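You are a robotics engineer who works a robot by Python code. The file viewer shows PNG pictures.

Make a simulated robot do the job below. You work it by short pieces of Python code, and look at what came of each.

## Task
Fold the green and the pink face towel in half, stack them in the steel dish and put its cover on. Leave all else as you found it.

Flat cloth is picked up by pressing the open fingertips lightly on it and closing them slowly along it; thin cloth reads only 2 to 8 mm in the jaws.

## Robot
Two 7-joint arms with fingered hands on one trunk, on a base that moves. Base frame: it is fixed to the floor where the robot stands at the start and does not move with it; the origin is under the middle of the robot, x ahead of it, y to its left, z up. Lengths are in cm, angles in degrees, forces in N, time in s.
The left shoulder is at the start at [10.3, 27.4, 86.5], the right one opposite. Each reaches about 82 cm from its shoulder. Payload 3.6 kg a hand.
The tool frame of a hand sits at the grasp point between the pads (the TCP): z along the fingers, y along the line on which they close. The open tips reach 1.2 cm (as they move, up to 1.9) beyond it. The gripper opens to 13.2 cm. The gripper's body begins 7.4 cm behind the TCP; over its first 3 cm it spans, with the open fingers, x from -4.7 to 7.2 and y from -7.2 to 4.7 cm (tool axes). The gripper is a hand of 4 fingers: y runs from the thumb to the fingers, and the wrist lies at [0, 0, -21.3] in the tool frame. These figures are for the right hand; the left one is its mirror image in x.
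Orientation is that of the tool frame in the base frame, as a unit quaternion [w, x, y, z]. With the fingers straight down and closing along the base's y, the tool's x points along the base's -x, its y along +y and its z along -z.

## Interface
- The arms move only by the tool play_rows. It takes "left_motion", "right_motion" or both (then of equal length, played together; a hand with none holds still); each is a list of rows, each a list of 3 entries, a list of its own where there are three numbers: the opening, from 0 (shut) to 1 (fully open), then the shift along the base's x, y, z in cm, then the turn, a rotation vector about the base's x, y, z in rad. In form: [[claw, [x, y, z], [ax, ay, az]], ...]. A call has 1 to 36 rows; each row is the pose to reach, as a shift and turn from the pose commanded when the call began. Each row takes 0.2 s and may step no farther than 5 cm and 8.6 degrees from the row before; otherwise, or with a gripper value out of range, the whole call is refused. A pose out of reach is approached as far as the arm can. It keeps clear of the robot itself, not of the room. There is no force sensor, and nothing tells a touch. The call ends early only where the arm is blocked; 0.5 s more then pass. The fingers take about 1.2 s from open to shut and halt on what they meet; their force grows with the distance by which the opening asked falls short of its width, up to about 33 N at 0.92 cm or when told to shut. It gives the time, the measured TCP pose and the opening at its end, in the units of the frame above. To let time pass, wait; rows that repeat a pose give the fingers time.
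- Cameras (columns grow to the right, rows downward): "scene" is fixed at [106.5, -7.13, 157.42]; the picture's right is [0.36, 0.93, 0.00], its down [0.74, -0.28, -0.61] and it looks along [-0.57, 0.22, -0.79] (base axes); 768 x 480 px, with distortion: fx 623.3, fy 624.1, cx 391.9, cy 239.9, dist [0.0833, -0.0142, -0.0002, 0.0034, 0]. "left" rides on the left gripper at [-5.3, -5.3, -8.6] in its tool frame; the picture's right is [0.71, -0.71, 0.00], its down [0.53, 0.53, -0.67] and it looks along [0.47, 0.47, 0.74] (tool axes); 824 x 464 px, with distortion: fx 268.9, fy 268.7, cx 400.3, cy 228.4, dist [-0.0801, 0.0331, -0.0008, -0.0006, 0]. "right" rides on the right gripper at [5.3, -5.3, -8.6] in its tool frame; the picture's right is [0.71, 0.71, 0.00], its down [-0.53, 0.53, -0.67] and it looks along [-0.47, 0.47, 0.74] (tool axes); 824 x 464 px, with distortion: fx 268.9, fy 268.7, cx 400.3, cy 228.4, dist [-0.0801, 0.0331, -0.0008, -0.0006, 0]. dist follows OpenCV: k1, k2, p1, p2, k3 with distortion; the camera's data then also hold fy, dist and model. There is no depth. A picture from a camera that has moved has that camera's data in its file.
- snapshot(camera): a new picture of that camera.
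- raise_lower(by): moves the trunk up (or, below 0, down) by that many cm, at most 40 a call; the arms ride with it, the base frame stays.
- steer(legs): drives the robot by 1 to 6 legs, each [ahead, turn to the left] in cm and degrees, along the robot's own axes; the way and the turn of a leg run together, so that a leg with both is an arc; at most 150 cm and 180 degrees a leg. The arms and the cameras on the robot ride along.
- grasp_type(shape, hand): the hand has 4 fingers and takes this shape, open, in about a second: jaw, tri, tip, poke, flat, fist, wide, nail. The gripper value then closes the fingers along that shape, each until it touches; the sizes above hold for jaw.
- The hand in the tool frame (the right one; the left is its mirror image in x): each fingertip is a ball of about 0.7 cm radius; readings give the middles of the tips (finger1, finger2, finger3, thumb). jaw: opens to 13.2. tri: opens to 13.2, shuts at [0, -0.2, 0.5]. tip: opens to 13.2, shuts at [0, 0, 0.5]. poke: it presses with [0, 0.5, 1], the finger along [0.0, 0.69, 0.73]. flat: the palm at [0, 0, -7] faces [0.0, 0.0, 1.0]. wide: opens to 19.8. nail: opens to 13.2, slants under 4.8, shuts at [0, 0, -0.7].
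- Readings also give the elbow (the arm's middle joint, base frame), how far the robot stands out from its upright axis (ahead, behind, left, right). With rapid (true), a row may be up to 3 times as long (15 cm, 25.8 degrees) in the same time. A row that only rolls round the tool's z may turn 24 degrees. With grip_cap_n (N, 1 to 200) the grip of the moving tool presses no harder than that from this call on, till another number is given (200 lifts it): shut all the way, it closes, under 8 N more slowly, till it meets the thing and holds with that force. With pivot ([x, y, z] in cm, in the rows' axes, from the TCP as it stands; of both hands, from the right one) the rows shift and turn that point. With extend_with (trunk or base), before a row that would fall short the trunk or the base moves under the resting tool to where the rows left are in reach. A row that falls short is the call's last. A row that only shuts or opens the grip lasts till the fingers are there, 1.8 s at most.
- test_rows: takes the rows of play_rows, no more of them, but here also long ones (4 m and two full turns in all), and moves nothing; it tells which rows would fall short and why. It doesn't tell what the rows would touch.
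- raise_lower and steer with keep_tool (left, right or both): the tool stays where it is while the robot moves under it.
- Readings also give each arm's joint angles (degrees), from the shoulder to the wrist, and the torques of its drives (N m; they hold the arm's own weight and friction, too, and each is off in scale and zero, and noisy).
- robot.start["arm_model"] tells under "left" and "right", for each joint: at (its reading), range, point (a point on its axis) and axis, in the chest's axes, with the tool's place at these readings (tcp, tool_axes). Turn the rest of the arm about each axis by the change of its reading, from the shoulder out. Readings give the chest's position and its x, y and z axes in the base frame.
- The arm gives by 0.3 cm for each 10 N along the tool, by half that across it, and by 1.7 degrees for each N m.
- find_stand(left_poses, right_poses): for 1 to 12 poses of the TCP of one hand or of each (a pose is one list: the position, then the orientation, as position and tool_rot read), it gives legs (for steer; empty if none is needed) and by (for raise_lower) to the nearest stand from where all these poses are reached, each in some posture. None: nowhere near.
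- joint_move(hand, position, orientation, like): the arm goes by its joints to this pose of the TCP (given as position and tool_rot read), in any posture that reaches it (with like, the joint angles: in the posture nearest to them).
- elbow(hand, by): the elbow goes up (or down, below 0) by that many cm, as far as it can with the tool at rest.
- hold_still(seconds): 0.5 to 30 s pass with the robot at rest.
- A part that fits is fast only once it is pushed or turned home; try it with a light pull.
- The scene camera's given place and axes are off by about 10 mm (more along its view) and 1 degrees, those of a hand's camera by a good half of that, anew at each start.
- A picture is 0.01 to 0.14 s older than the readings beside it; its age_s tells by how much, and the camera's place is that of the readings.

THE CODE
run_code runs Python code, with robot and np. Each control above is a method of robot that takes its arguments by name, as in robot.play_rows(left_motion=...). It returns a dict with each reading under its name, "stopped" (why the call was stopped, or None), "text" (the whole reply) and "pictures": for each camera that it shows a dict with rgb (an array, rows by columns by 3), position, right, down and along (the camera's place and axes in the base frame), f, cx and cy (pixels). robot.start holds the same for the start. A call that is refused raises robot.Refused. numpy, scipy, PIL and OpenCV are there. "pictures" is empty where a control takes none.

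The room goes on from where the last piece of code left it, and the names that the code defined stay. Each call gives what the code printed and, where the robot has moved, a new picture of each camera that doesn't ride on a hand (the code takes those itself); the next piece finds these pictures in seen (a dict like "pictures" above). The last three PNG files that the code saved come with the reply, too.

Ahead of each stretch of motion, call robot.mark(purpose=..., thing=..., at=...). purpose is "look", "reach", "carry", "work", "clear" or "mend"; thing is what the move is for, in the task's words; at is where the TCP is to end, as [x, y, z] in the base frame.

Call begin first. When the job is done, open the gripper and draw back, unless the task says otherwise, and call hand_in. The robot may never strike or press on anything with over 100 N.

Request:
begin()

```text
The code runs in /workdir/runs/start0.
time: 0.0
left_position: [40.53, 29.42, 90.01]
left_tool_rot: [0.0, 0.0, 1.0, -0.001]
left_finger_gap: 13.21
left_shape: jaw
left_fingertips: [[-7.25, -0.03, 0.54], [-0.05, 7.3, 0.43], [7.3, 0.02, 0.49], [-0.05, -7.33, 0.53]]
left_joint angles: [114.5, 82.5, -53.0, 110.2, 122.6, -115.2, 154.5]
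left_joint torques: [9.34, 1.35, 4.66, -1.92, 0.02, 0.04, 0.05]
left_elbow: [27.25, 51.48, 97.78]
right_position: [41.8, -4.28, 93.1]
right_tool_rot: [0.0, 0.001, 1.0, 0.0]
right_finger_gap: 13.22
right_shape: jaw
right_fingertips: [[7.24, 0.06, 0.51], [-0.04, 7.17, 0.57], [-7.23, -0.03, 0.44], [-0.05, -7.32, 0.5]]
right_joint angles: [127.9, 37.6, -54.4, 86.6, 115.7, -115.2, -2.0]
right_joint torques: [12.0, 3.85, 4.54, -1.45, 0.08, -0.04, -0.02]
right_elbow: [37.87, -29.82, 101.31]
trunk travel left (down, up): [-12.5, 55.1]
robot x, y, heading: [0.3, 0.14, -0.0]
stands out: [49.7, 25.0, 58.1, 36.5]
chest position: [6.03, -0.07, 84.81]
chest axes: [[0.9594, 0.0, -0.282], [0.0, 1.0, 0.0], [0.282, 0.0, 0.9594]]
at 0 s; pictures: scene
```

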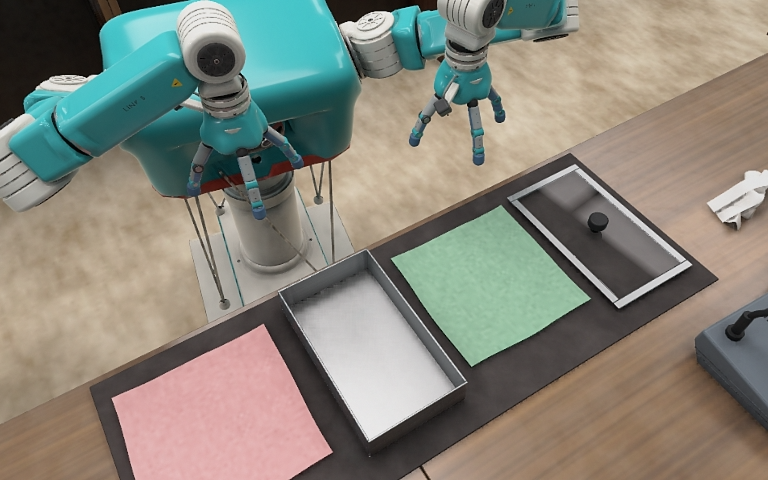

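```python
import numpy as np, cv2, os
from PIL import Image
print(robot.start.keys())
for k,v in robot.start.items():
    if k not in('pictures',): print(k, v if k!='text' else '')
P={}
for c in ['scene','left','right']:
    r=robot.snapshot(camera=c)
    P[c]=r['pictures'][c]
    print(c,{k:v for k,v in P[c].items() if k!='rgb'})
    Image.fromarray(P[c]['rgb']).resize((P[c]['rgb'].shape[1]*2,P[c]['rgb'].shape[0]*2),Image.LANCZOS).save(f'{c}0.png')
```

```text
dict_keys(['stopped', 'text', 'time', 'left_position', 'left_tool_rot', 'left_finger_gap', 'left_shape', 'left_fingertips', 'left_joint angles', 'left_joint torques', 'left_elbow', 'right_position', 'right_tool_rot', 'right_finger_gap', 'right_shape', 'right_fingertips', 'right_joint angles', 'right_joint torques', 'right_elbow', 'trunk travel left (down, up)', 'robot x, y, heading', 'stands out', 'chest position', 'chest axes', 'pictures', 'arm_model'])
stopped None
text 
time 0.0
left_position [40.53, 29.42, 90.01]
left_tool_rot [0.0, 0.0, 1.0, -0.001]
left_finger_gap 13.21
left_shape jaw
left_fingertips [[-7.25, -0.03, 0.54], [-0.05, 7.3, 0.43], [7.3, 0.02, 0.49], [-0.05, -7.33, 0.53]]
left_joint angles [114.5, 82.5, -53.0, 110.2, 122.6, -115.2, 154.5]
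left_joint torques [9.34, 1.35, 4.66, -1.92, 0.02, 0.04, 0.05]
left_elbow [27.25, 51.48, 97.78]
right_position [41.8, -4.28, 93.1]
right_tool_rot [0.0, 0.001, 1.0, 0.0]
right_finger_gap 13.22
right_shape jaw
right_fingertips [[7.24, 0.06, 0.51], [-0.04, 7.17, 0.57], [-7.23, -0.03, 0.44], [-0.05, -7.32, 0.5]]
right_joint angles [127.9, 37.6, -54.4, 86.6, 115.7, -115.2, -2.0]
right_joint torques [12.0, 3.85, 4.54, -1.45, 0.08, -0.04, -0.02]
right_elbow [37.87, -29.82, 101.31]
trunk travel left (down, up) [-12.5, 55.1]
robot x, y, heading [0.3, 0.14, -0.0]
stands out [49.7, 25.0, 58.1, 36.5]
chest position [6.03, -0.07, 84.81]
chest axes [[0.9594, 0.0, -0.282], [0.0, 1.0, 0.0], [0.282, 0.0, 0.9594]]
arm_model {'left': {'at': [114.49, 82.54, -52.97, 110.23, 122.58, -115.24, 154.51], 'range': [[-66.0, 170.0], [-23.0, 147.0], [-147.0, 147.0], [2.0, 144.0], [-164.0, 164.0], [-115.0, 115.0], [-172.0, 172.0]], 'point': [[1.86, 21.45, 0.13], [3.69, 27.42, 2.84], [7.24, 35.07, 6.91], [16.71, 51.25, 18.47], [20.5, 45.39, 25.16], [25.47, 29.4, 35.32], [27.02, 29.4, 30.04]], 'axis': [[0.0003, -0.9553, -0.2956], [-0.4155, -0.269, 0.8689], [-0.3791, -0.8172, -0.4342], [0.8296, -0.0922, -0.5507], [-0.2536, 0.8165, -0.5188], [-0.8659, -0.4307, -0.2545], [-0.2819, -0.0001, 0.9594]], 'slides': [False, False, False, False, False, False, False], 'tcp': [31.47, 29.41, 14.89], 'tool_axes': [[-0.9594, -0.0003, -0.2819], [-0.0003, 1.0, 0.0001], [0.2819, 0.0001, -0.9594]]}, 'right': {'at': [127.85, 37.58, -54.45, 86.56, 115.74, -115.21, -2.04], 'range': [[-66.0, 170.0], [-23.0, 147.0], [-147.0, 147.0], [2.0, 144.0], [-164.0, 164.0], [-115.0, 115.0], [-172.0, 172.0]], 'point': [[1.86, -21.46, 0.12], [3.45, -27.31, 3.22], [10.37, -28.83, 9.34], [26.13, -29.72, 24.71], [27.48, -22.02, 30.4], [25.74,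 -4.31, 38.58], [27.3, -4.31, 33.31]], 'axis': [[-0.0003, -0.9554, 0.2955], [0.6145, -0.2333, -0.7536], [0.7394, -0.1629, 0.6533], [-0.6599, -0.3676, 0.6552], [-0.0889, 0.9042, 0.4178], [0.9586, -0.0362, 0.2823], [0.2825, -0.0001, -0.9593]], 'slides': [False, False, False, False, False, False, False], 'tcp': [31.76, -4.31, 18.16], 'tool_axes': [[-0.9593, 0.0007, -0.2825], [0.0007, 1.0, 0.0001], [0.2825, -0.0001, -0.9593]]}}
scene {'position': array([106.5 ,  -7.13, 157.42]), 'right': array([0.3572, 0.934 , 0.    ]), 'down': array([ 0.7374, -0.282 , -0.6137]), 'along': array([-0.5732,  0.2192, -0.7895]), 'f': 623.3, 'cx': 391.9, 'cy': 239.9, 'fy': 624.1, 'dist': array([ 0.0833, -0.0142, -0.0002,  0.0034,  0.    ]), 'model': 'radial', 'age_s': 0.096}
left {'position': array([45.74, 24.15, 98.72]), 'right': array([-0.7079, -0.7063,  0.0022]), 'down': array([-0.5238,  0.5271,  0.6692]), 'along': array([-0.4738,  0.4726, -0.7431]), 'f': 268.9, 'cx': 400.3, 'cy': 228.4, 'fy': 268.7, 'dist': array([-0.0801,  0.0331, -0.0008, -0.0006,  0.    ]), 'model': 'radial', 'age_s': 0.032}
right {'position': array([ 36.36,  -9.74, 101.61]), 'right': array([-7.065e-01,  7.077e-01, -2.000e-04]), 'down': array([0.5253, 0.5245, 0.67  ]), 'along': array([ 0.4742,  0.4732, -0.7424]), 'f': 268.9, 'cx': 400.3, 'cy': 228.4, 'fy': 268.7, 'dist': array([-0.0801,  0.0331, -0.0008, -0.0006,  0.    ]), 'model': 'radial', 'age_s': 0.021}
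at 0 s; pictures: scene0.png, left0.png, right0.png
```

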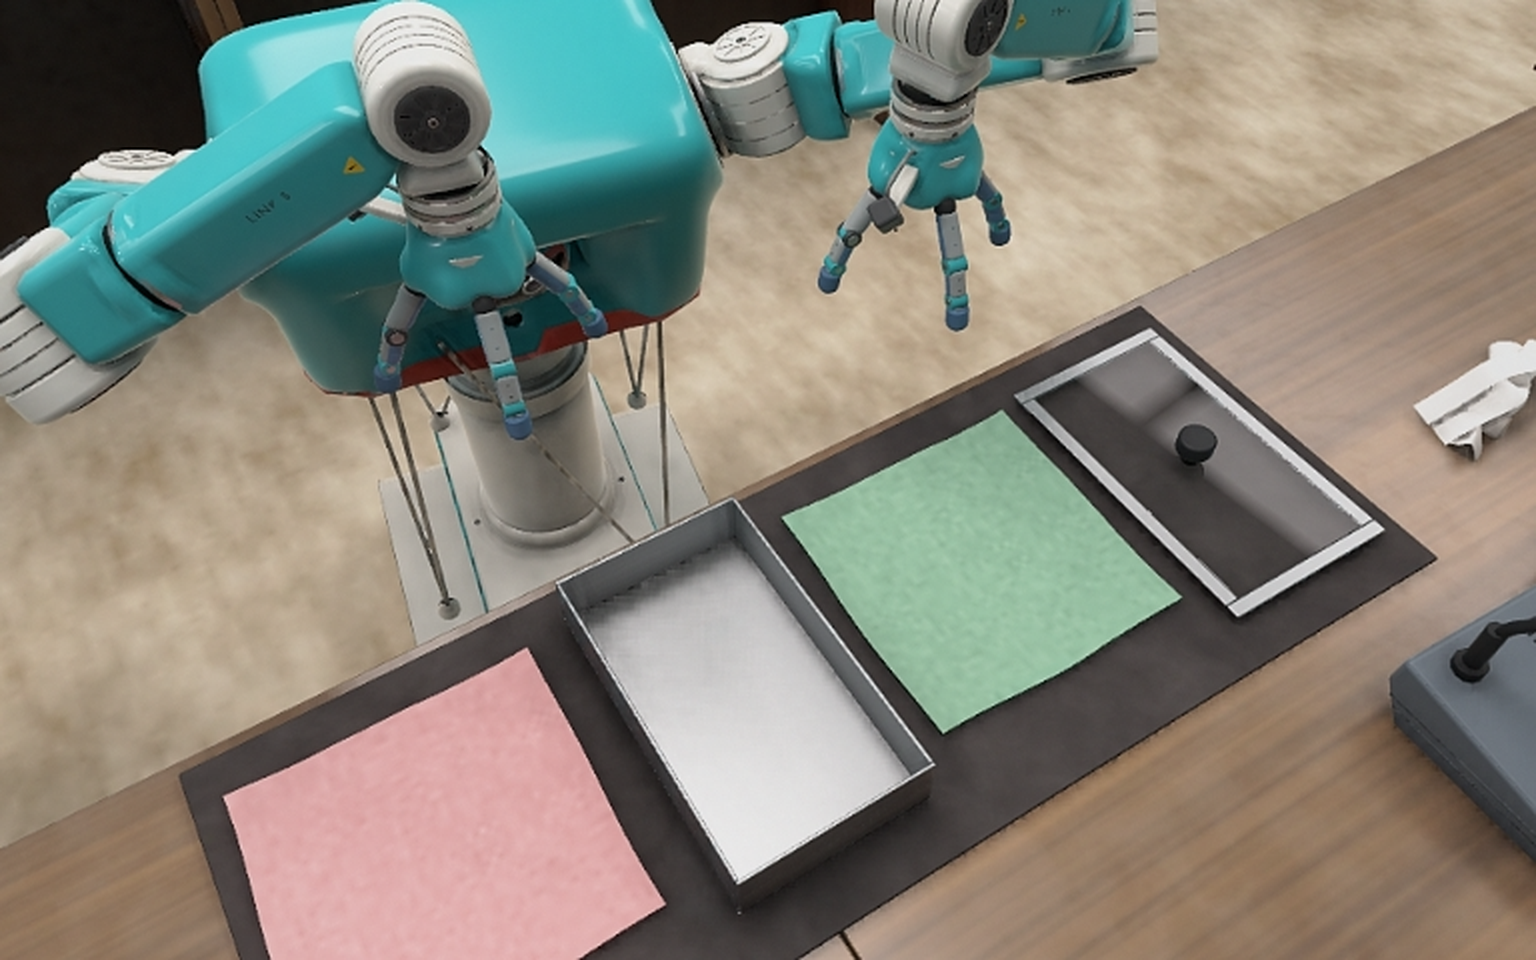

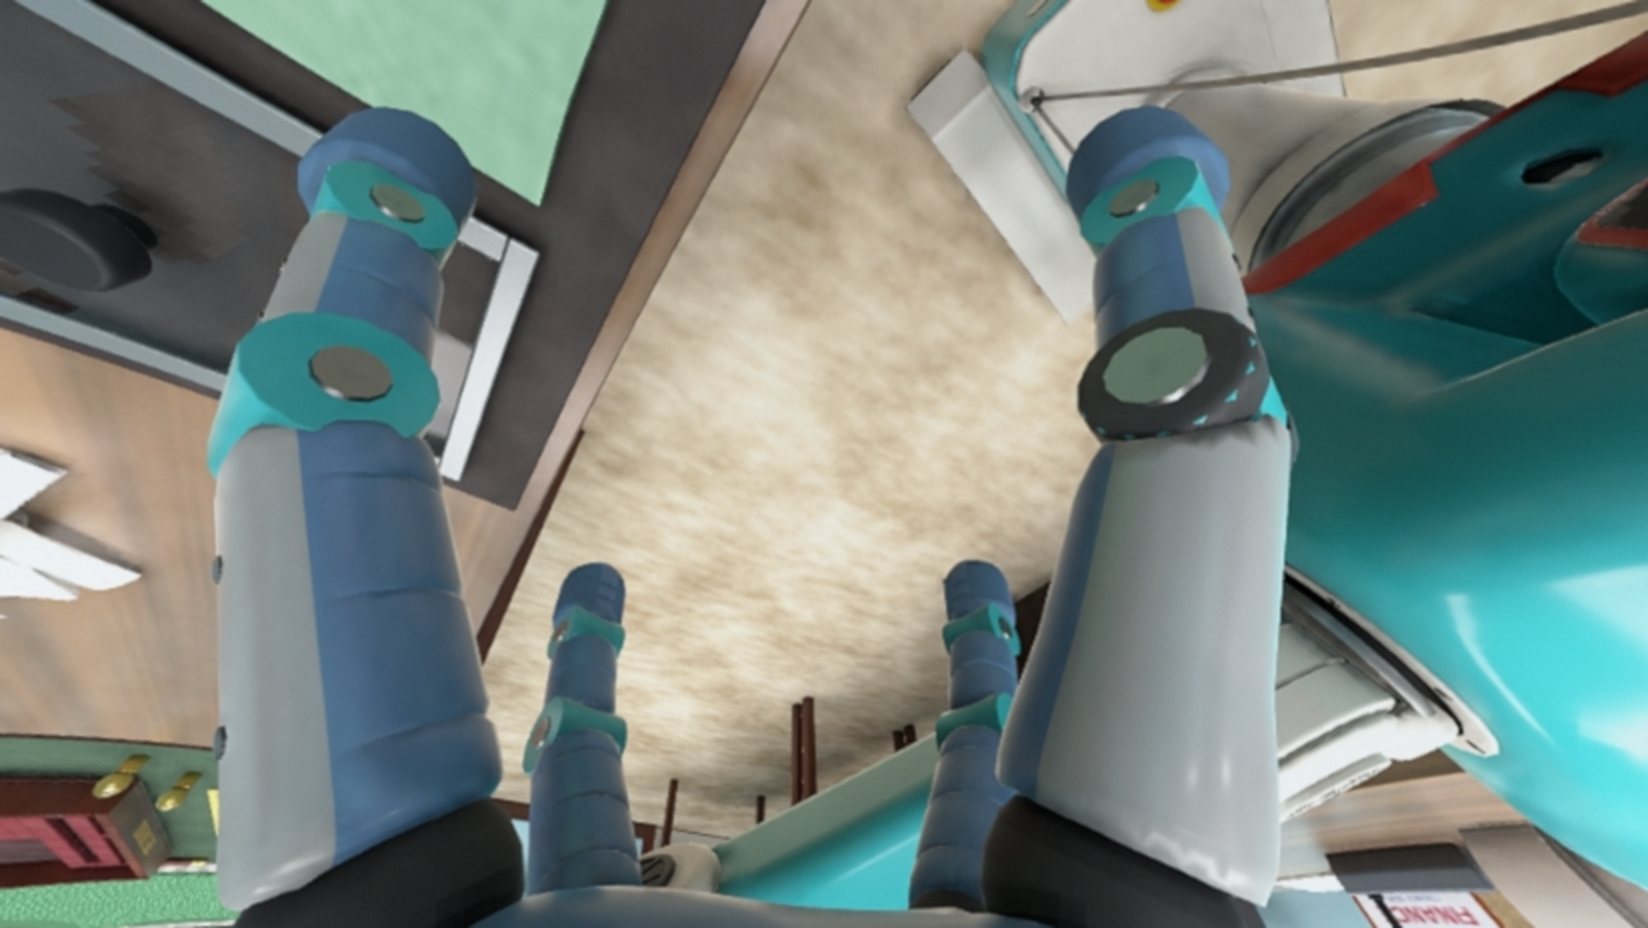

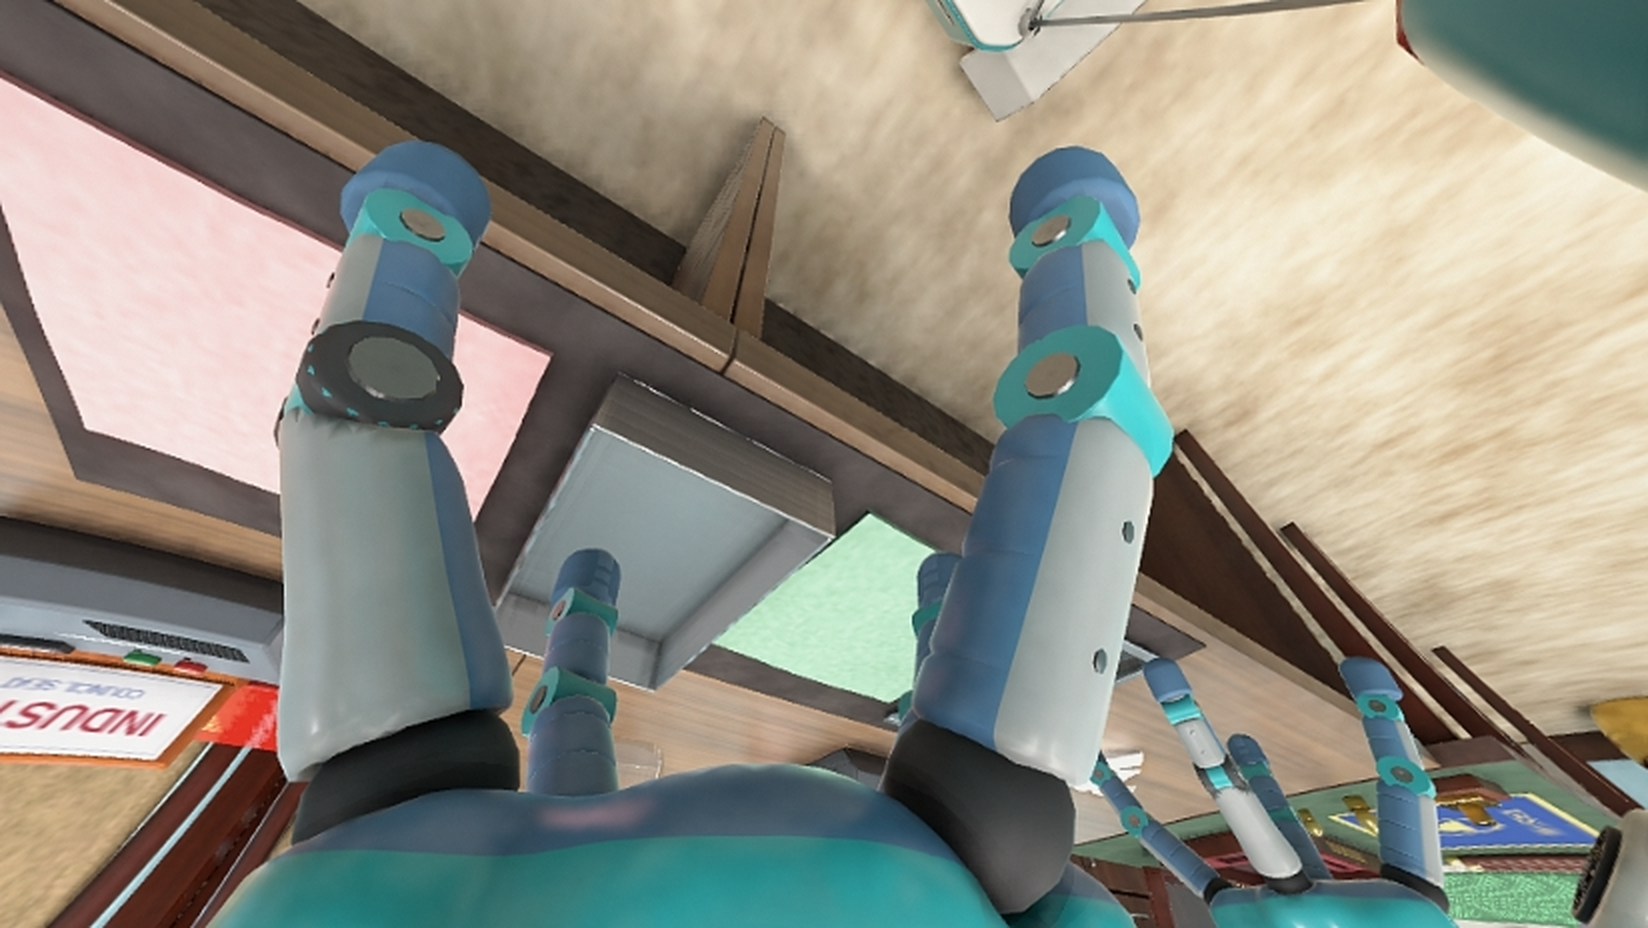

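```python
from scipy.spatial.transform import Rotation as Rot
from scipy.optimize import least_squares
def K(p): return np.array([[p['f'],0,p['cx']],[0,p['fy'],p['cy']],[0,0,1]])
def Rm(p): return np.stack([p['right'],p['down'],p['along']],1)
def ray(p,uv):
    n=cv2.undistortPointsIter(np.array([[uv]],float),K(p),np.array(p['dist'],float),None,None,(3,100,1e-9))[0,0]
    d=Rm(p)@np.array([n[0],n[1],1]); return np.array(p['position'],float),d/np.linalg.norm(d)
def proj(p,X):
    X=np.atleast_2d(np.array(X,float)); Xc=(X-p['position'])@Rm(p)
    return cv2.projectPoints(Xc,np.zeros(3),np.zeros(3),K(p),np.array(p['dist'],float))[0][:,0]
def onz(p,uv,z):
    o,d=ray(p,uv); return o+d*(z-o[2])/d[2]
def tri(obs):
    A=np.zeros((3,3));b=np.zeros(3);rs=[ray(p,uv) for p,uv in obs]
    for o,d in rs:
        M=np.eye(3)-np.outer(d,d);A+=M;b+=M@o
    X=np.linalg.solve(A,b)
    return X,[float(np.linalg.norm(np.cross(X-o,d))) for o,d in rs]
h=lambda u,v:((u+.5)/2-.5,(v+.5)/2-.5)
np.set_printoptions(precision=2,suppress=True)
C={'pinkN+':dict(scene=(527,649),right=(551,354)),
'dishN-':dict(scene=(556,582),right=(594,426)),
'dishN+':dict(scene=(734,499),right=(835,537)),
'dishF+':dict(scene=(934,764),right=(655,690)),
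'dishF-':dict(scene=(738,884),right=(495,607)),
'greenN-':dict(scene=(783,517),right=(869,513)),
'greenN+':dict(scene=(1002,410),left=(541,205)),
'covN-':dict(scene=(1015,397),left=(539,254)),
'covN+':dict(scene=(1152,328),left=(457,482)),
'matN+':dict(scene=(1141,306),left=(516,510),right=(1205,650))}
for k,o in C.items():
    print(k,*tri([(P[c],h(*uv)) for c,uv in o.items()]))
def crop(p,box,s,name):
    im=Image.fromarray(p['rgb']).crop(box); im=im.resize((im.width*s,im.height*s),Image.BICUBIC); im.save(name)
crop(P['scene'],(480,140,730,330),6,'a.png')
crop(P['scene'],(260,230,490,470),5,'b.png')
```

```text
pinkN+ [56.13 -8.44 77.14] [0.2957557531232634, 0.2957557531232625]
dishN- [54.49 -5.18 81.87] [0.34282134258434, 0.34282134258434277]
dishN+ [52.11  9.29 81.65] [0.4339142790377889, 0.43391427903777635]
dishF+ [77.09 13.97 81.62] [0.6975105654679953, 0.6975105654679932]
dishF- [78.86 -0.41 79.15] [0.7443538007576771, 0.7443538007576765]
greenN- [52.16 13.19 77.34] [0.5441925340515235, 0.5441925340515223]
greenN+ [48.29 34.95 77.98] [0.23745113013619829, 0.2374511301362049]
covN- [47.46 36.58 78.13] [0.2662435423355661, 0.2662435423355604]
covN+ [44.9  50.91 78.7 ] [0.1850997434592554, 0.18509974345925737]
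matN+ [41.68 51.94 77.51] [0.23011716038831628, 0.531781387079013, 0.7600684081918874]
at 0 s; pictures: a.png, b.png
```

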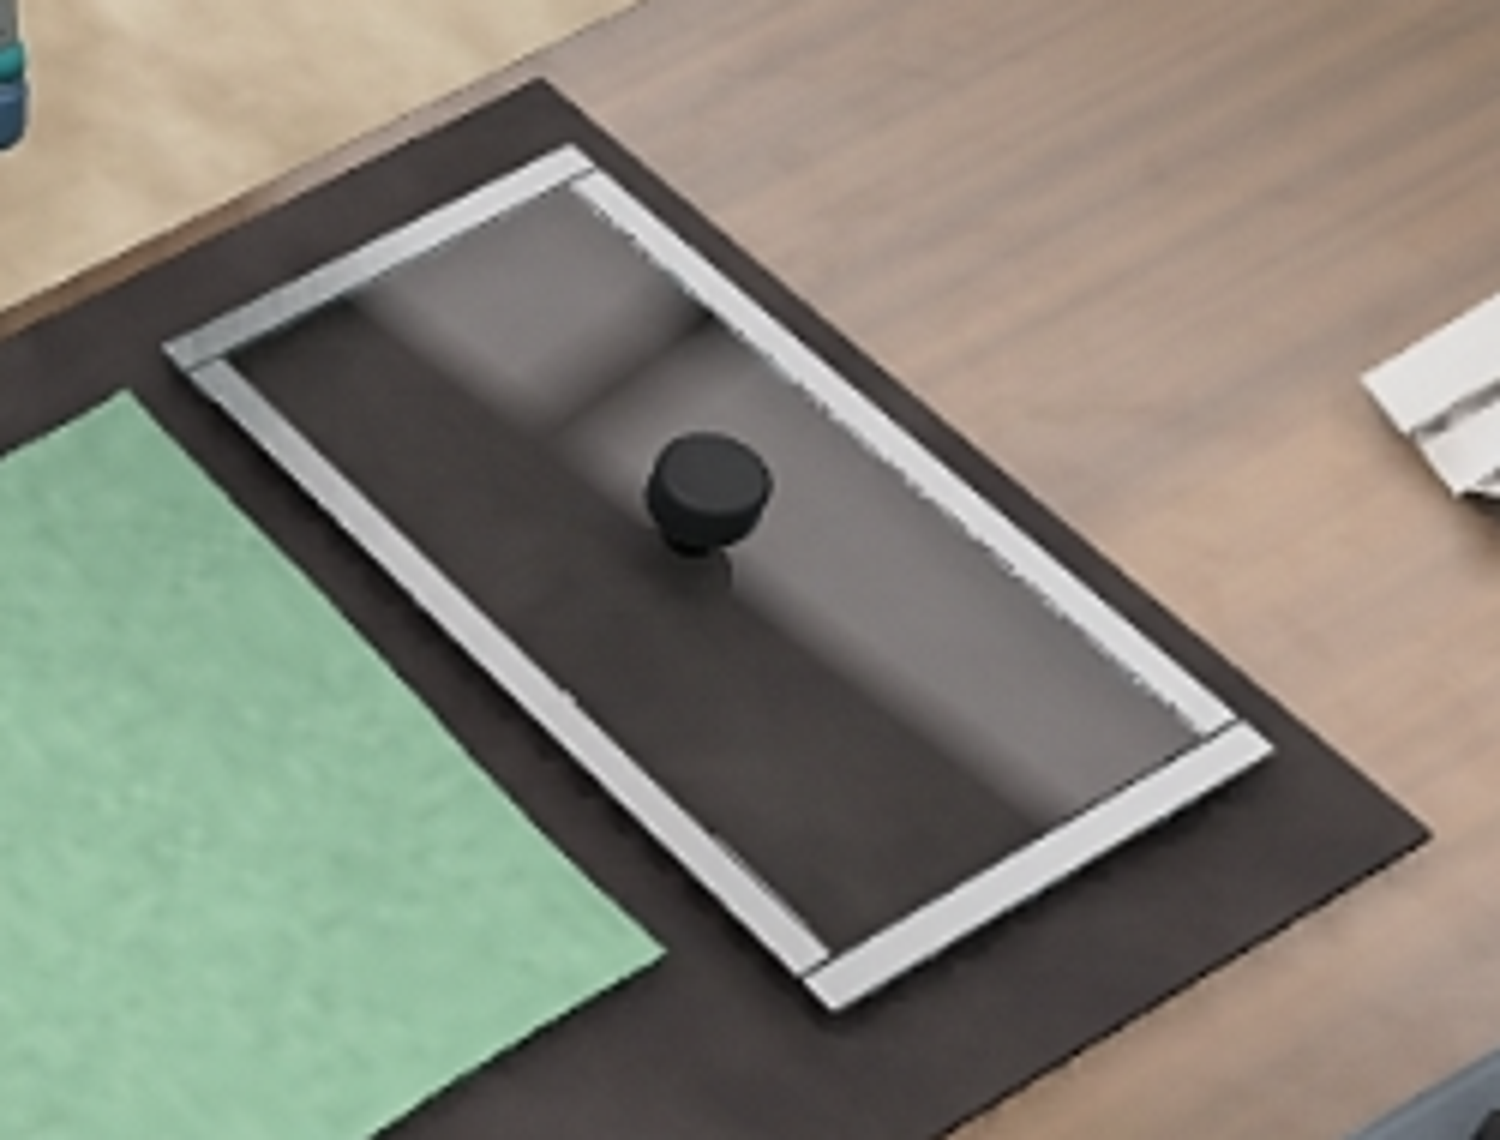

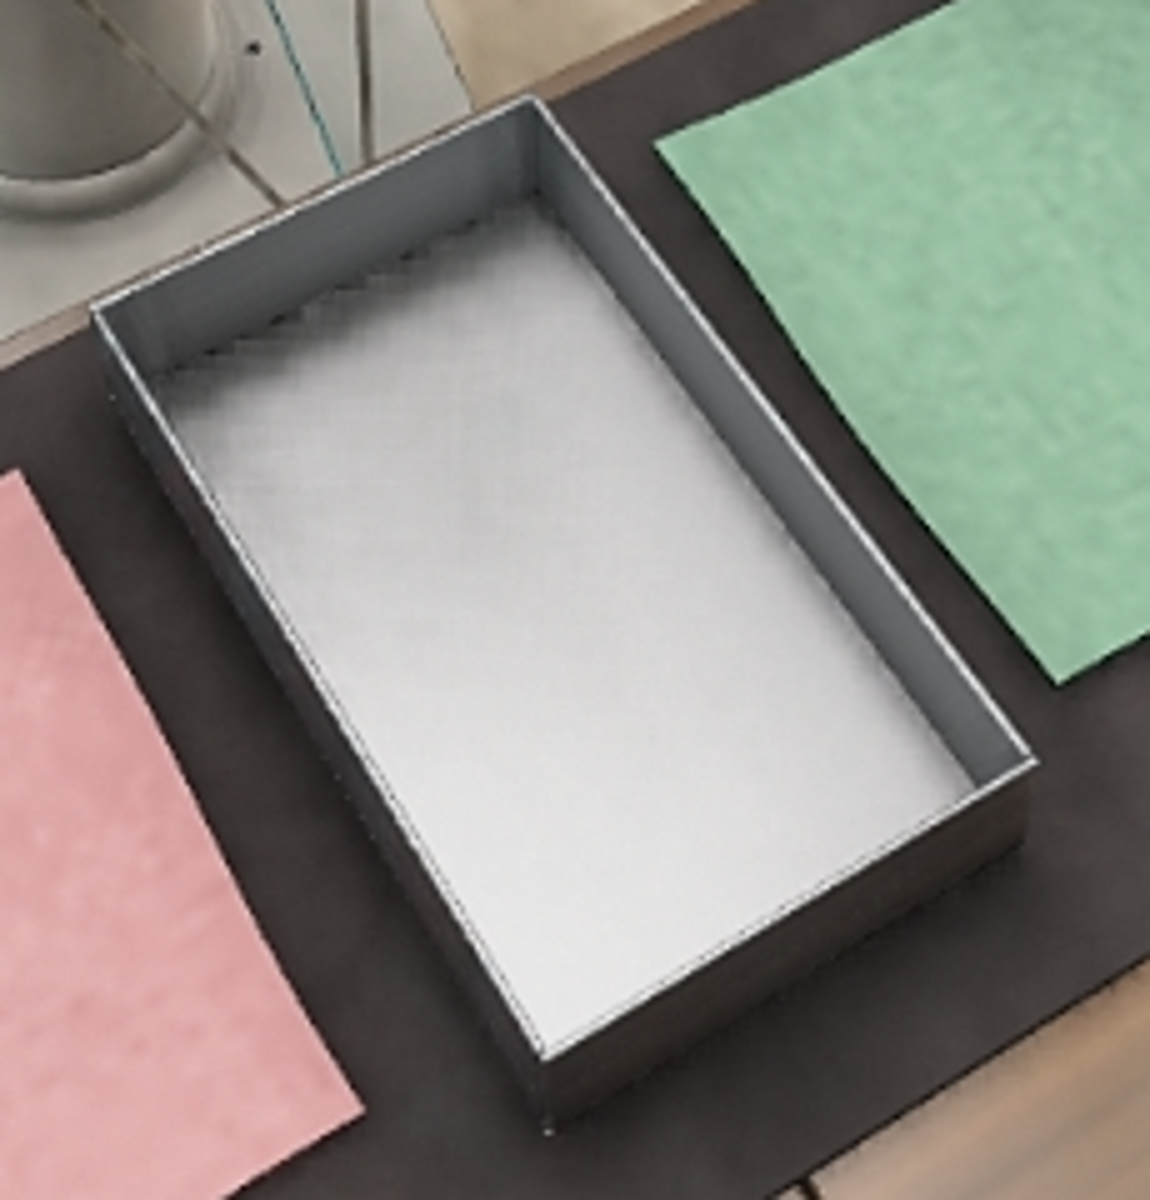

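```python
from PIL import ImageDraw
def sheet(items,name,w=14,s=10,cols=5):
    # items: (label,pic,(u,v))
    n=len(items);rows=(n+cols-1)//cols;W=(2*w+1)*s
    S=Image.new('RGB',(cols*(W+4),rows*(W+4)),'white')
    for i,(l,p,uv) in enumerate(items):
        M=np.array([[1/s,0,uv[0]-(W/2-.5)/s],[0,1/s,uv[1]-(W/2-.5)/s]])
        im=cv2.warpAffine(p['rgb'],M,(W,W),flags=cv2.INTER_CUBIC|cv2.WARP_INVERSE_MAP)
        im=Image.fromarray(im);d=ImageDraw.Draw(im);c=W/2
        for a,b in[((c-12,c),(c-4,c)),((c+4,c),(c+12,c)),((c,c-12),(c,c-4)),((c,c+4),(c,c+12))]: d.line([a,b],fill='red')
        d.text((3,3),f'{l} {uv[0]:.1f},{uv[1]:.1f}',fill='yellow')
        S.paste(im,((i%cols)*(W+4),(i//cols)*(W+4)))
    S.save(name)
def Rq(q): return Rot.from_quat([q[1],q[2],q[3],q[0]])
def tips(r,hand): return np.array(r[hand+'_position'])+Rq(r[hand+'_tool_rot']).apply(np.array(r[hand+'_fingertips']))
it=[]
for hand in['left','right']:
    for i,t in enumerate(tips(robot.start,hand)):
        it.append((f'{hand}{i}',P['scene'],proj(P['scene'],t)[0]))
sheet(it,'a.png',cols=4)
it=[]
for hand in['left','right']:
    for i,t in enumerate(tips(robot.start,hand)):
        it.append((f'{hand}{i}',P[hand],proj(P[hand],t)[0]))
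sheet(it,'b.png',w=50,s=3,cols=4)
it=[(k+c,P[c],h(*uv)) for k,o in C.items() for c,uv in o.items()]
sheet(it,'c.png',cols=6,w=12)
```

```text
at 0 s; pictures: a.png, b.png, c.png
```

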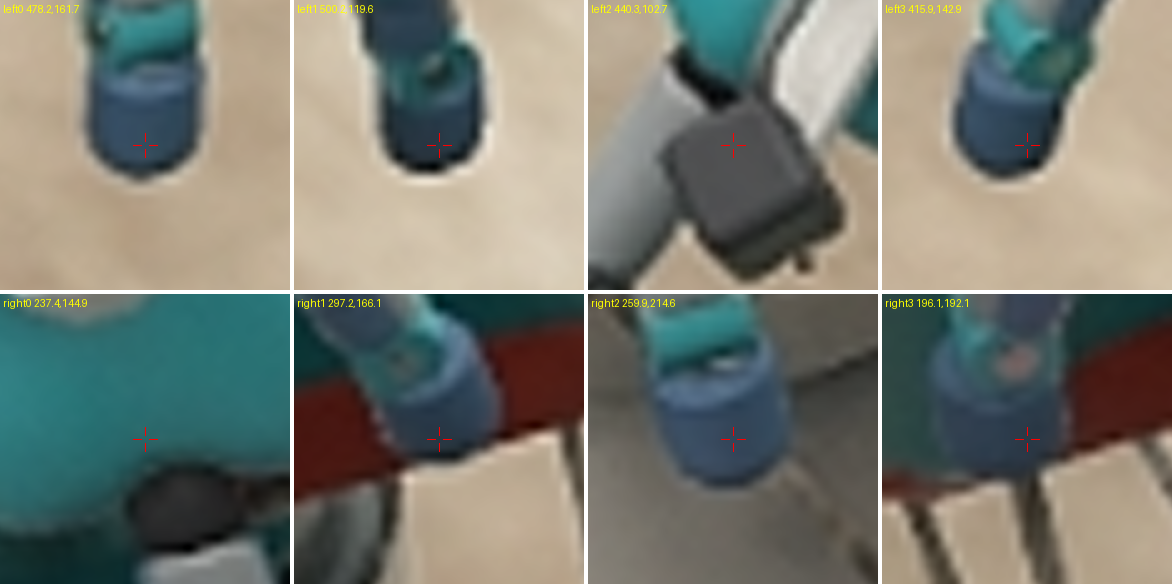

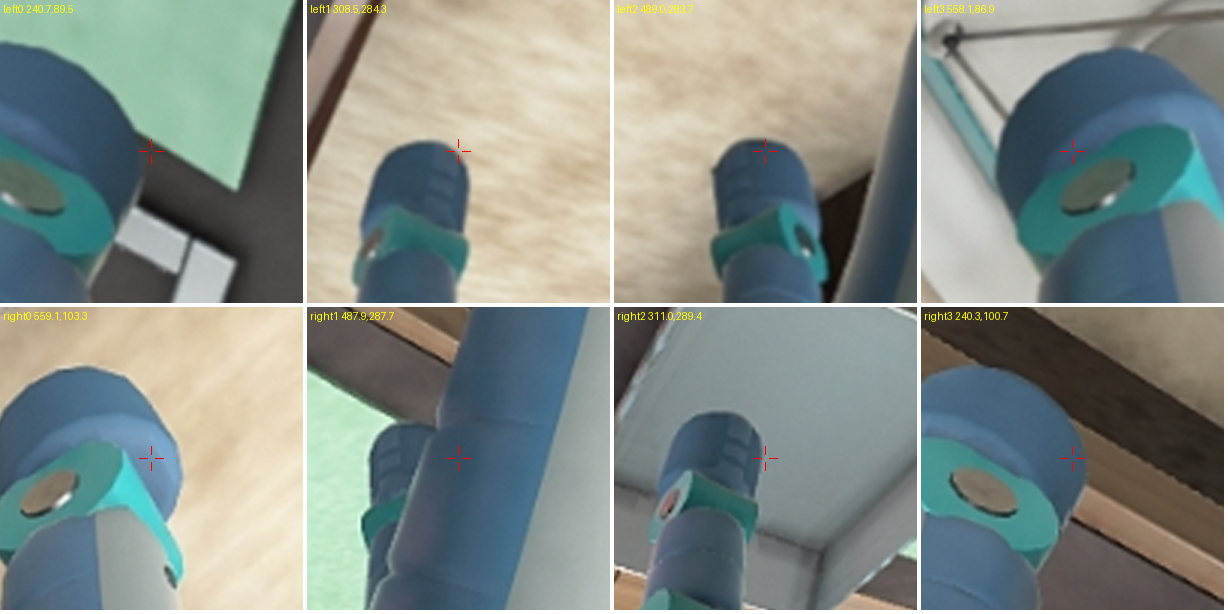

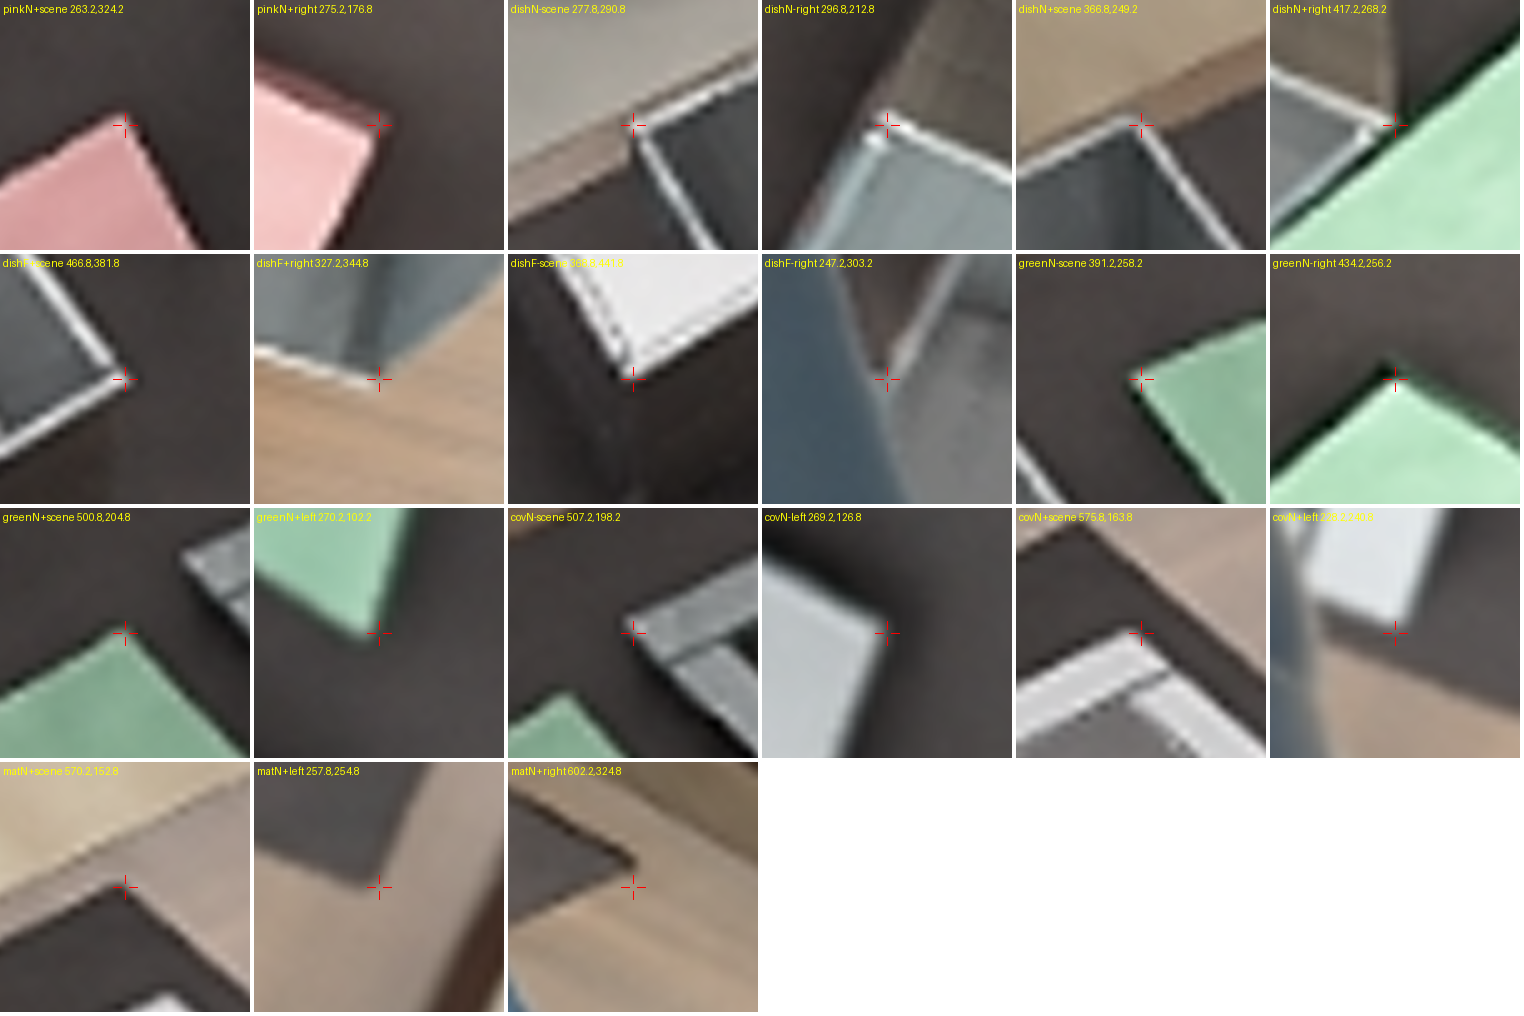

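```python
import time
S=P['scene']
extra={'pinkN-':h(224,796),'pinkF+':h(665,904),'greenF-':h(945,733),'greenF+':h(1182,597),'covF-':h(1237,616),'covF+':h(1384,529),'matN-':h(180,775),'matF+':h(1437,559),'dishF-b':h(739,912)}
it=[(k,S,uv) for k,uv in extra.items()]+[('pinkF-r',P['right'],h(85,429)),('matF-r',P['right'],h(75,476)),('dishN-b r',P['right'],h(619,373)),('dishN+b r',P['right'],h(831,480))]
sheet(it,'a.png',cols=5,w=12)
for k,uv in extra.items(): print(k,onz(S,uv,77.5))
print('pinkF-',onz(P['right'],h(85,429),77.5))
print('leg foot',onz(P['right'],h(765,118),0),onz(P['right'],h(785,130),0))
for z in(0,5,10,15,20,25):
    print(z,'base corner L',onz(P['left'],h(908,105),z),onz(P['left'],h(1035,98),z),'R',onz(P['right'],h(1000,120),z),onz(P['right'],h(962,60),z),onz(P['right'],h(1030,20),z))
for z in (60,65,70,75): print(z,'chest lower edge',onz(S,h(360,394),z),onz(S,h(660,320),z))
print('table edge',onz(S,h(0,848),77.2),onz(S,h(735,499),77.2),onz(S,h(1535,112),77.2))
```

```text
pinkN- [ 60.02 -29.55  77.5 ]
pinkF+ [77.68 -4.29 77.5 ]
greenF- [73.33 17.55 77.5 ]
greenF+ [69.44 38.91 77.5 ]
covF- [72.27 41.75 77.5 ]
covF+ [69.44 56.55 77.5 ]
matN- [ 57.39 -32.12  77.5 ]
matF+ [73.12 58.4  77.5 ]
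dishF-b [79.84 -0.05 77.5 ]
pinkF- [ 80.3  -26.07  77.5 ]
leg foot [52.08 -2.45  0.  ] [51.04  1.12  0.  ]
0 base corner L [23.84 21.77  0.  ] [10.55  6.68  0.  ] R [24.47 25.1   0.  ] [24.27 13.75  0.  ] [14.05 16.77  0.  ]
5 base corner L [24.95 21.89  5.  ] [12.33  7.56  5.  ] R [25.06 23.39  5.  ] [24.87 12.6   5.  ] [15.15 15.47  5.  ]
10 base corner L [26.06 22.01 10.  ] [14.11  8.45 10.  ] R [25.64 21.68 10.  ] [25.46 11.44 10.  ] [16.25 14.16 10.  ]
15 base corner L [27.17 22.13 15.  ] [15.89  9.33 15.  ] R [26.23 19.96 15.  ] [26.06 10.29 15.  ] [17.35 12.86 15.  ]
20 base corner L [28.28 22.25 20.  ] [17.68 10.22 20.  ] R [26.81 18.25 20.  ] [26.65  9.13 20.  ] [18.44 11.55 20.  ]
25 base corner L [29.39 22.37 25.  ] [19.46 11.1  25.  ] R [27.4  16.53 25.  ] [27.25  7.97 25.  ] [19.54 10.25 25.  ]
60 chest lower edge [  9.44 -17.22  60.  ] [10.1  15.11 60.  ]
65 chest lower edge [ 14.42 -16.7   65.  ] [15.05 13.97 65.  ]
70 chest lower edge [ 19.41 -16.18  70.  ] [20.   12.83 70.  ]
75 chest lower edge [ 24.39 -15.66  75.  ] [24.95 11.69 75.  ]
table edge [ 58.2  -43.12  77.2 ] [48.62 10.75 77.2 ] [ 31.34 102.59  77.2 ]
at 0 s; pictures: a.png
```

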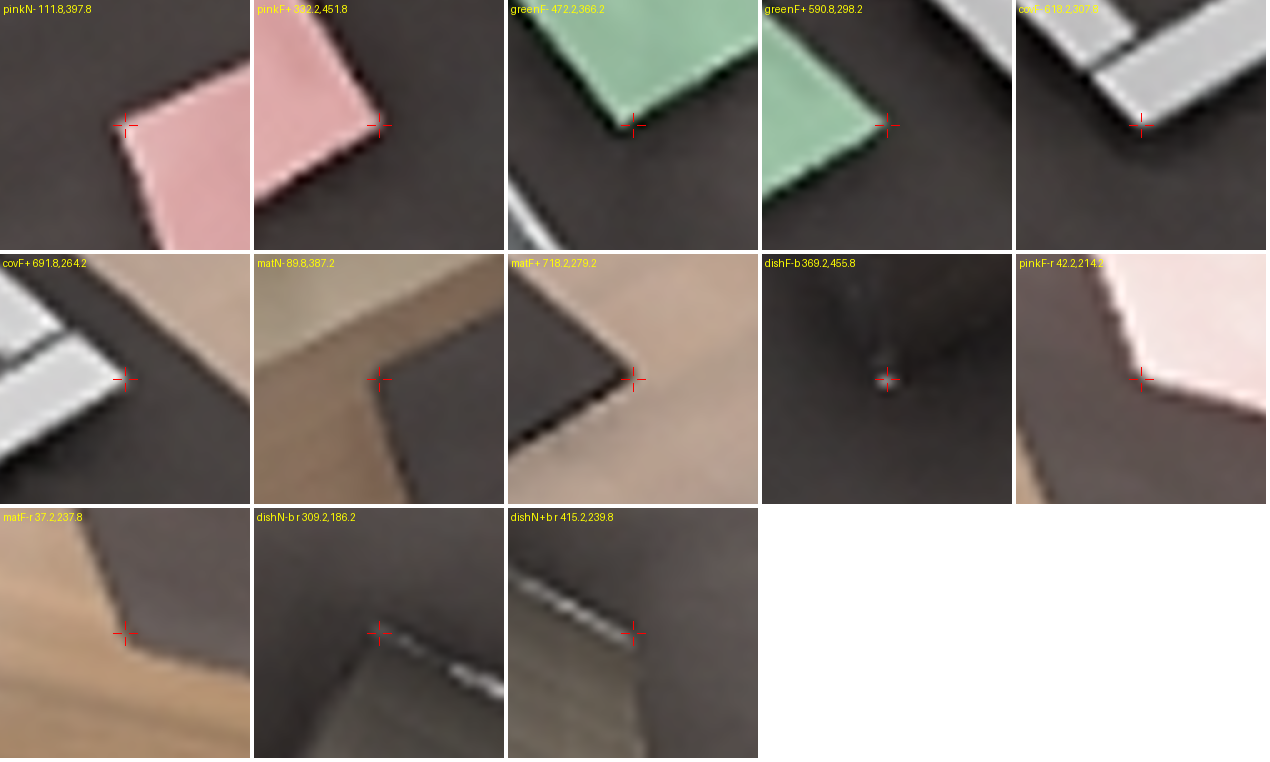

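```python
# views: name -> (pic, kind)
V={'s':(P['scene'],'scene'),'l0':(P['left'],'left'),'r0':(P['right'],'right')}
OBS=[ # view, point name, u, v, sigma
('s','pN+',263.2,323.0,.6),('r0','pN+',274.9,178.2,.8),
('s','pN-',110.8,397.5,.6),('s','pF+',332.6,451.8,.6),('r0','pF-',41.9,214.2,1),
('s','gN-',390.2,258.1,.6),('r0','gN-',434.2,256.2,.8),
('s','gN+',500.6,204.1,.6),('l0','gN+',269.8,102.5,.8),
('s','gF-',471.2,366.6,.6),('s','gF+',591.2,298.0,.6),
('s','dN-',277.9,291.0,.6),('r0','dN-',296.2,211.8,1),
('s','dN+',365.8,248.4,.6),('r0','dN+',416.8,268.9,1),
('s','dF+',467.6,381.9,.6),('r0','dF+',327.0,345.9,1),
('s','dF-',368.5,441.9,.6),
('s','dF-b',369.1,456.0,.8),('r0','dN-b',308.7,185.2,1.2),('r0','dN+b',415.3,241.0,1.2),
('s','cN-',506.2,197.3,.6),('l0','cN-',269.4,126.0,.8),
('s','cN+',575.2,163.3,.6),('l0','cN+',229.2,240.1,.8),
('s','cF-',618.2,308.0,.6),('s','cF+',692.1,264.2,.6),
('s','mN+',569.8,152.2,.6),('l0','mN+',257.2,255.3,.8),('r0','mN+',602.8,322.6,.8),
('s','mN-',89.0,386.7,.6),('s','mF+',718.4,278.8,.6),('r0','mF-',37.6,239.3,1.2)]
TL,TR=tips(robot.start,'left'),tips(robot.start,'right')
KN=[('s',TL[0],477.8,160.1,1.2),('s',TL[1],499.4,117.4,1.2),('s',TL[3],413.7,141.3,1.2),('s',TR[1],297.4,163.3,1.2),('s',TR[2],259.0,214.0,1.2),('s',TR[3],193.8,190.6,1.2),
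('l0',TL[1],296.5,293.6,3),('l0',TL[2],486.5,292.4,3),('r0',TR[2],296,286,3),('r0',TR[1],473,288,3),
('r0',TR[0],534,102,8),('r0',TR[3],212,102,8),('l0',TL[0],198,92,8),('l0',TL[3],570,90,8)]
def corr(p,d):
    R=Rm(p);R2=R@Rot.from_rotvec(np.radians(d[3:])).as_matrix()
    q=dict(p);q['position']=np.array(p['position'])+R@d[:3];q['right'],q['down'],q['along']=R2.T;return q
def rect(c,a,L,W,z,pre,suf=''):
    u=np.array([np.cos(a),np.sin(a)]);v=np.array([-u[1],u[0]])
    return {pre+n+suf:np.r_[np.array(c)+su*L/2*u+sv*W/2*v,z] for n,su,sv in[('N-',-1,-1),('N+',-1,1),('F-',1,-1),('F+',1,1)]}
def model(x):
    cam={'scene':x[:6],'left':x[6:12],'right':x[12:18]};zt=x[18]
    d=x[19:25];c=x[25:31];m=x[31:36];pts={}
    pts.update(rect(d[:2],d[2],d[3],d[4],zt+d[5],'d'));pts.update(rect(d[:2],d[2],d[3],d[4],zt+.05,'d','b'))
    pts.update(rect(c[:2],c[2],c[3],c[4],zt+c[5],'c'));pts.update(rect(m[:2],m[2],m[3],m[4],zt,'m'))
    for i,n in enumerate(['pN-','pN+','pF-','pF+','gN-','gN+','gF-','gF+']): pts[n]=np.r_[x[36+2*i:38+2*i],zt+.3]
    return cam,pts
def res(x):
    cam,pts=model(x);W={k:corr(p,cam[c]) for k,(p,c) in V.items()};r=[]
    for v,n,a,b,s in OBS: r+=list((proj(W[v],pts[n])[0]-[a,b])/s)
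    for v,X,a,b,s in KN: r+=list((proj(W[v],X)[0]-[a,b])/s)
    r+=list(x[:6]/[.7,.7,1.2,.7,.7,.7])+list(x[6:12]/[.4,.4,.7,.5,.5,.5])+list(x[12:18]/[.4,.4,.7,.5,.5,.5])
    return np.array(r)
x0=np.r_[np.zeros(18),77.3,65.7,4.4,.185,25.4,14.7,4.3,58.4,46.3,.185,25.4,14.7,1,65,13,.185,32,86,60,-29.5,56,-8.4,80,-26,77.7,-4.3,52.2,13.2,48.3,35,73.3,17.5,69.4,39]
def fit():
    global X,CAM,PT
    f=least_squares(res,x0,loss='soft_l1',f_scale=1.5);X=f.x;CAM,PT=model(X)
    sd=np.sqrt(np.diag(np.linalg.inv(f.jac.T@f.jac)))
    print('rms',np.sqrt(np.mean(f.fun**2)),CAM);print('zt',X[18],'+-',sd[18]);print('dish',X[19:25],np.degrees(X[21]),sd[19:25]);print('cover',X[25:31],np.degrees(X[27]),sd[25:31]);print('mat',X[31:36],np.degrees(X[33]))
    for n in ['pN-','pN+','pF-','pF+','gN-','gN+','gF-','gF+']: print(n,PT[n])
    return f
f=fit(); print(f.fun)
```

```text
rms 0.5612284294488007 {'scene': array([-0.16,  0.9 ,  0.46,  0.41,  0.15,  0.21]), 'left': array([ 0.38, -0.41,  0.78, -0.09,  0.05,  0.04]), 'right': array([ 0.85,  0.02, -0.17, -0.15,  0.17, -0.62])}
zt 76.69208244306584 +- 0.164324396000685
dish [65.72  4.88  0.19 25.7  14.79  4.82] 10.692241890015948 [0.12 0.11 0.   0.14 0.1  0.1 ]
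cover [58.38 46.52  0.19 25.94 15.17  0.65] 10.61315601549053 [0.15 0.24 0.01 0.13 0.14 0.16]
mat [64.94 13.29  0.19 32.76 86.29] 10.686719607804198
pN- [ 59.72 -29.53  76.99]
pN+ [56.03 -7.98 76.99]
pF- [ 81.61 -25.77  76.99]
pF+ [77.59 -4.24 76.99]
gN- [51.73 13.64 76.99]
gN+ [47.86 35.2  76.99]
gF- [73.29 17.39 76.99]
gF+ [69.47 39.03 76.99]
[ 0.22  0.53  0.29 -0.54  0.   -0.    0.   -0.   -0.   -0.    0.12  0.39
  0.27 -0.37  0.46  0.25  0.3  -0.07 -0.   -0.   -0.   -0.   -0.57  0.2
 -0.1   0.74  0.91 -0.82  0.1  -0.24 -0.89  0.21  0.12 -0.81  0.    0.18
  0.65  0.04 -0.01  0.3   0.13 -0.65  0.81 -0.4  -0.33 -0.31 -0.1  -0.12
  0.66  0.3  -0.41  0.25  0.03  0.13 -0.52 -0.48 -0.67  0.04  0.18  0.84
  0.05 -0.17 -0.26 -0.06 -0.44  1.3  -0.17 -0.4   0.    0.27  1.05 -0.11
 -1.24  0.88 -0.38 -1.08  0.39 -0.08  0.11  0.23  0.02  0.4  -0.    0.16
 -0.65 -0.36 -0.28  0.41  0.8  -0.23  1.72 -0.34 -1.1  -0.53 -0.23  1.29
  0.38  0.59  0.21  0.3   0.94 -1.02  1.11 -0.19  0.1   0.08  2.13  0.04
 -0.24 -0.3   0.35 -1.23]
at 0 s; pictures: none, as the robot has not moved
```

```python
ZT=76.7
A=np.radians(10.7);U=np.array([np.cos(A),np.sin(A),0]);Vv=np.array([-np.sin(A),np.cos(A),0]);Z=np.array([0,0,1.])
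DC=np.array([65.72,4.88,0])
def T(u,v,z): return DC+u*U+v*Vv+z*Z
def Ti(X): X=np.array(X,float);d=X-DC;return np.array([d@U,d@Vv,X[2]])
R0=Rot.from_quat([0,1,0,0])
def Ry(deg): return Rot.from_euler('z',deg,degrees=True)*R0
def q4(R): q=R.as_quat();return [float(q[3]),float(q[0]),float(q[1]),float(q[2])]
for n in ['pN-','pN+','pF-','pF+','gN-','gN+','gF-','gF+','cN-','cN+','cF-','cF+']: print(n,Ti(PT[n]))
def pose(p,R): return [list(map(float,p)),q4(R)]
def pose7(p,R): return list(map(float,p))+q4(R)
R=Ry(10.7)
gN,gF=T(-10.5,22.1,78),T(8.5,21.9,78);pN,pF=T(-10.5,-21.8,78),T(8.5,-22.1,78)
up=14*Z
def fs(l,r):
    try:
        o=robot.find_stand(left_poses=[pose7(p,R) for p in l],right_poses=[pose7(p,R) for p in r]);print(o.get('text') if o else o)
    except Exception as e: print('E',e)
fs([gF,gF+up,T(9.5,-4,79)],[gN,gN+up,T(-9.5,-4,79)])
fs([pN,pN+up,T(-9.5,4,79)],[pF,pF+up,T(9.5,4,79)])
fs([gF,gF+up,T(9.5,-4,79),pN,pN+up,T(-9.5,4,79),T(0,42,81)],[gN,gN+up,T(-9.5,-4,79),pF,pF+up,T(9.5,4,79)])
```

```text
pN- [-12.28 -32.69  76.99]
pN+ [-11.91 -10.84  76.99]
pF- [  9.93 -33.07  76.99]
pF+ [  9.97 -11.17  76.99]
gN- [-12.12  11.2   76.99]
gN+ [-11.92  33.11  76.99]
gF- [ 9.77 10.89 76.99]
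gF+ [10.02 32.86 76.99]
cN- [-12.47  34.72  77.34]
cN+ [-12.44  49.89  77.34]
cF- [13.48 34.68 77.34]
cF+ [13.5  49.85 77.34]
legs: [[0.0, 56.3], [54.08, 0.0], [0.0, -116.3]]
by: 20.0
legs: None
by: None
legs: None
by: None
at 0 s; pictures: scene
```

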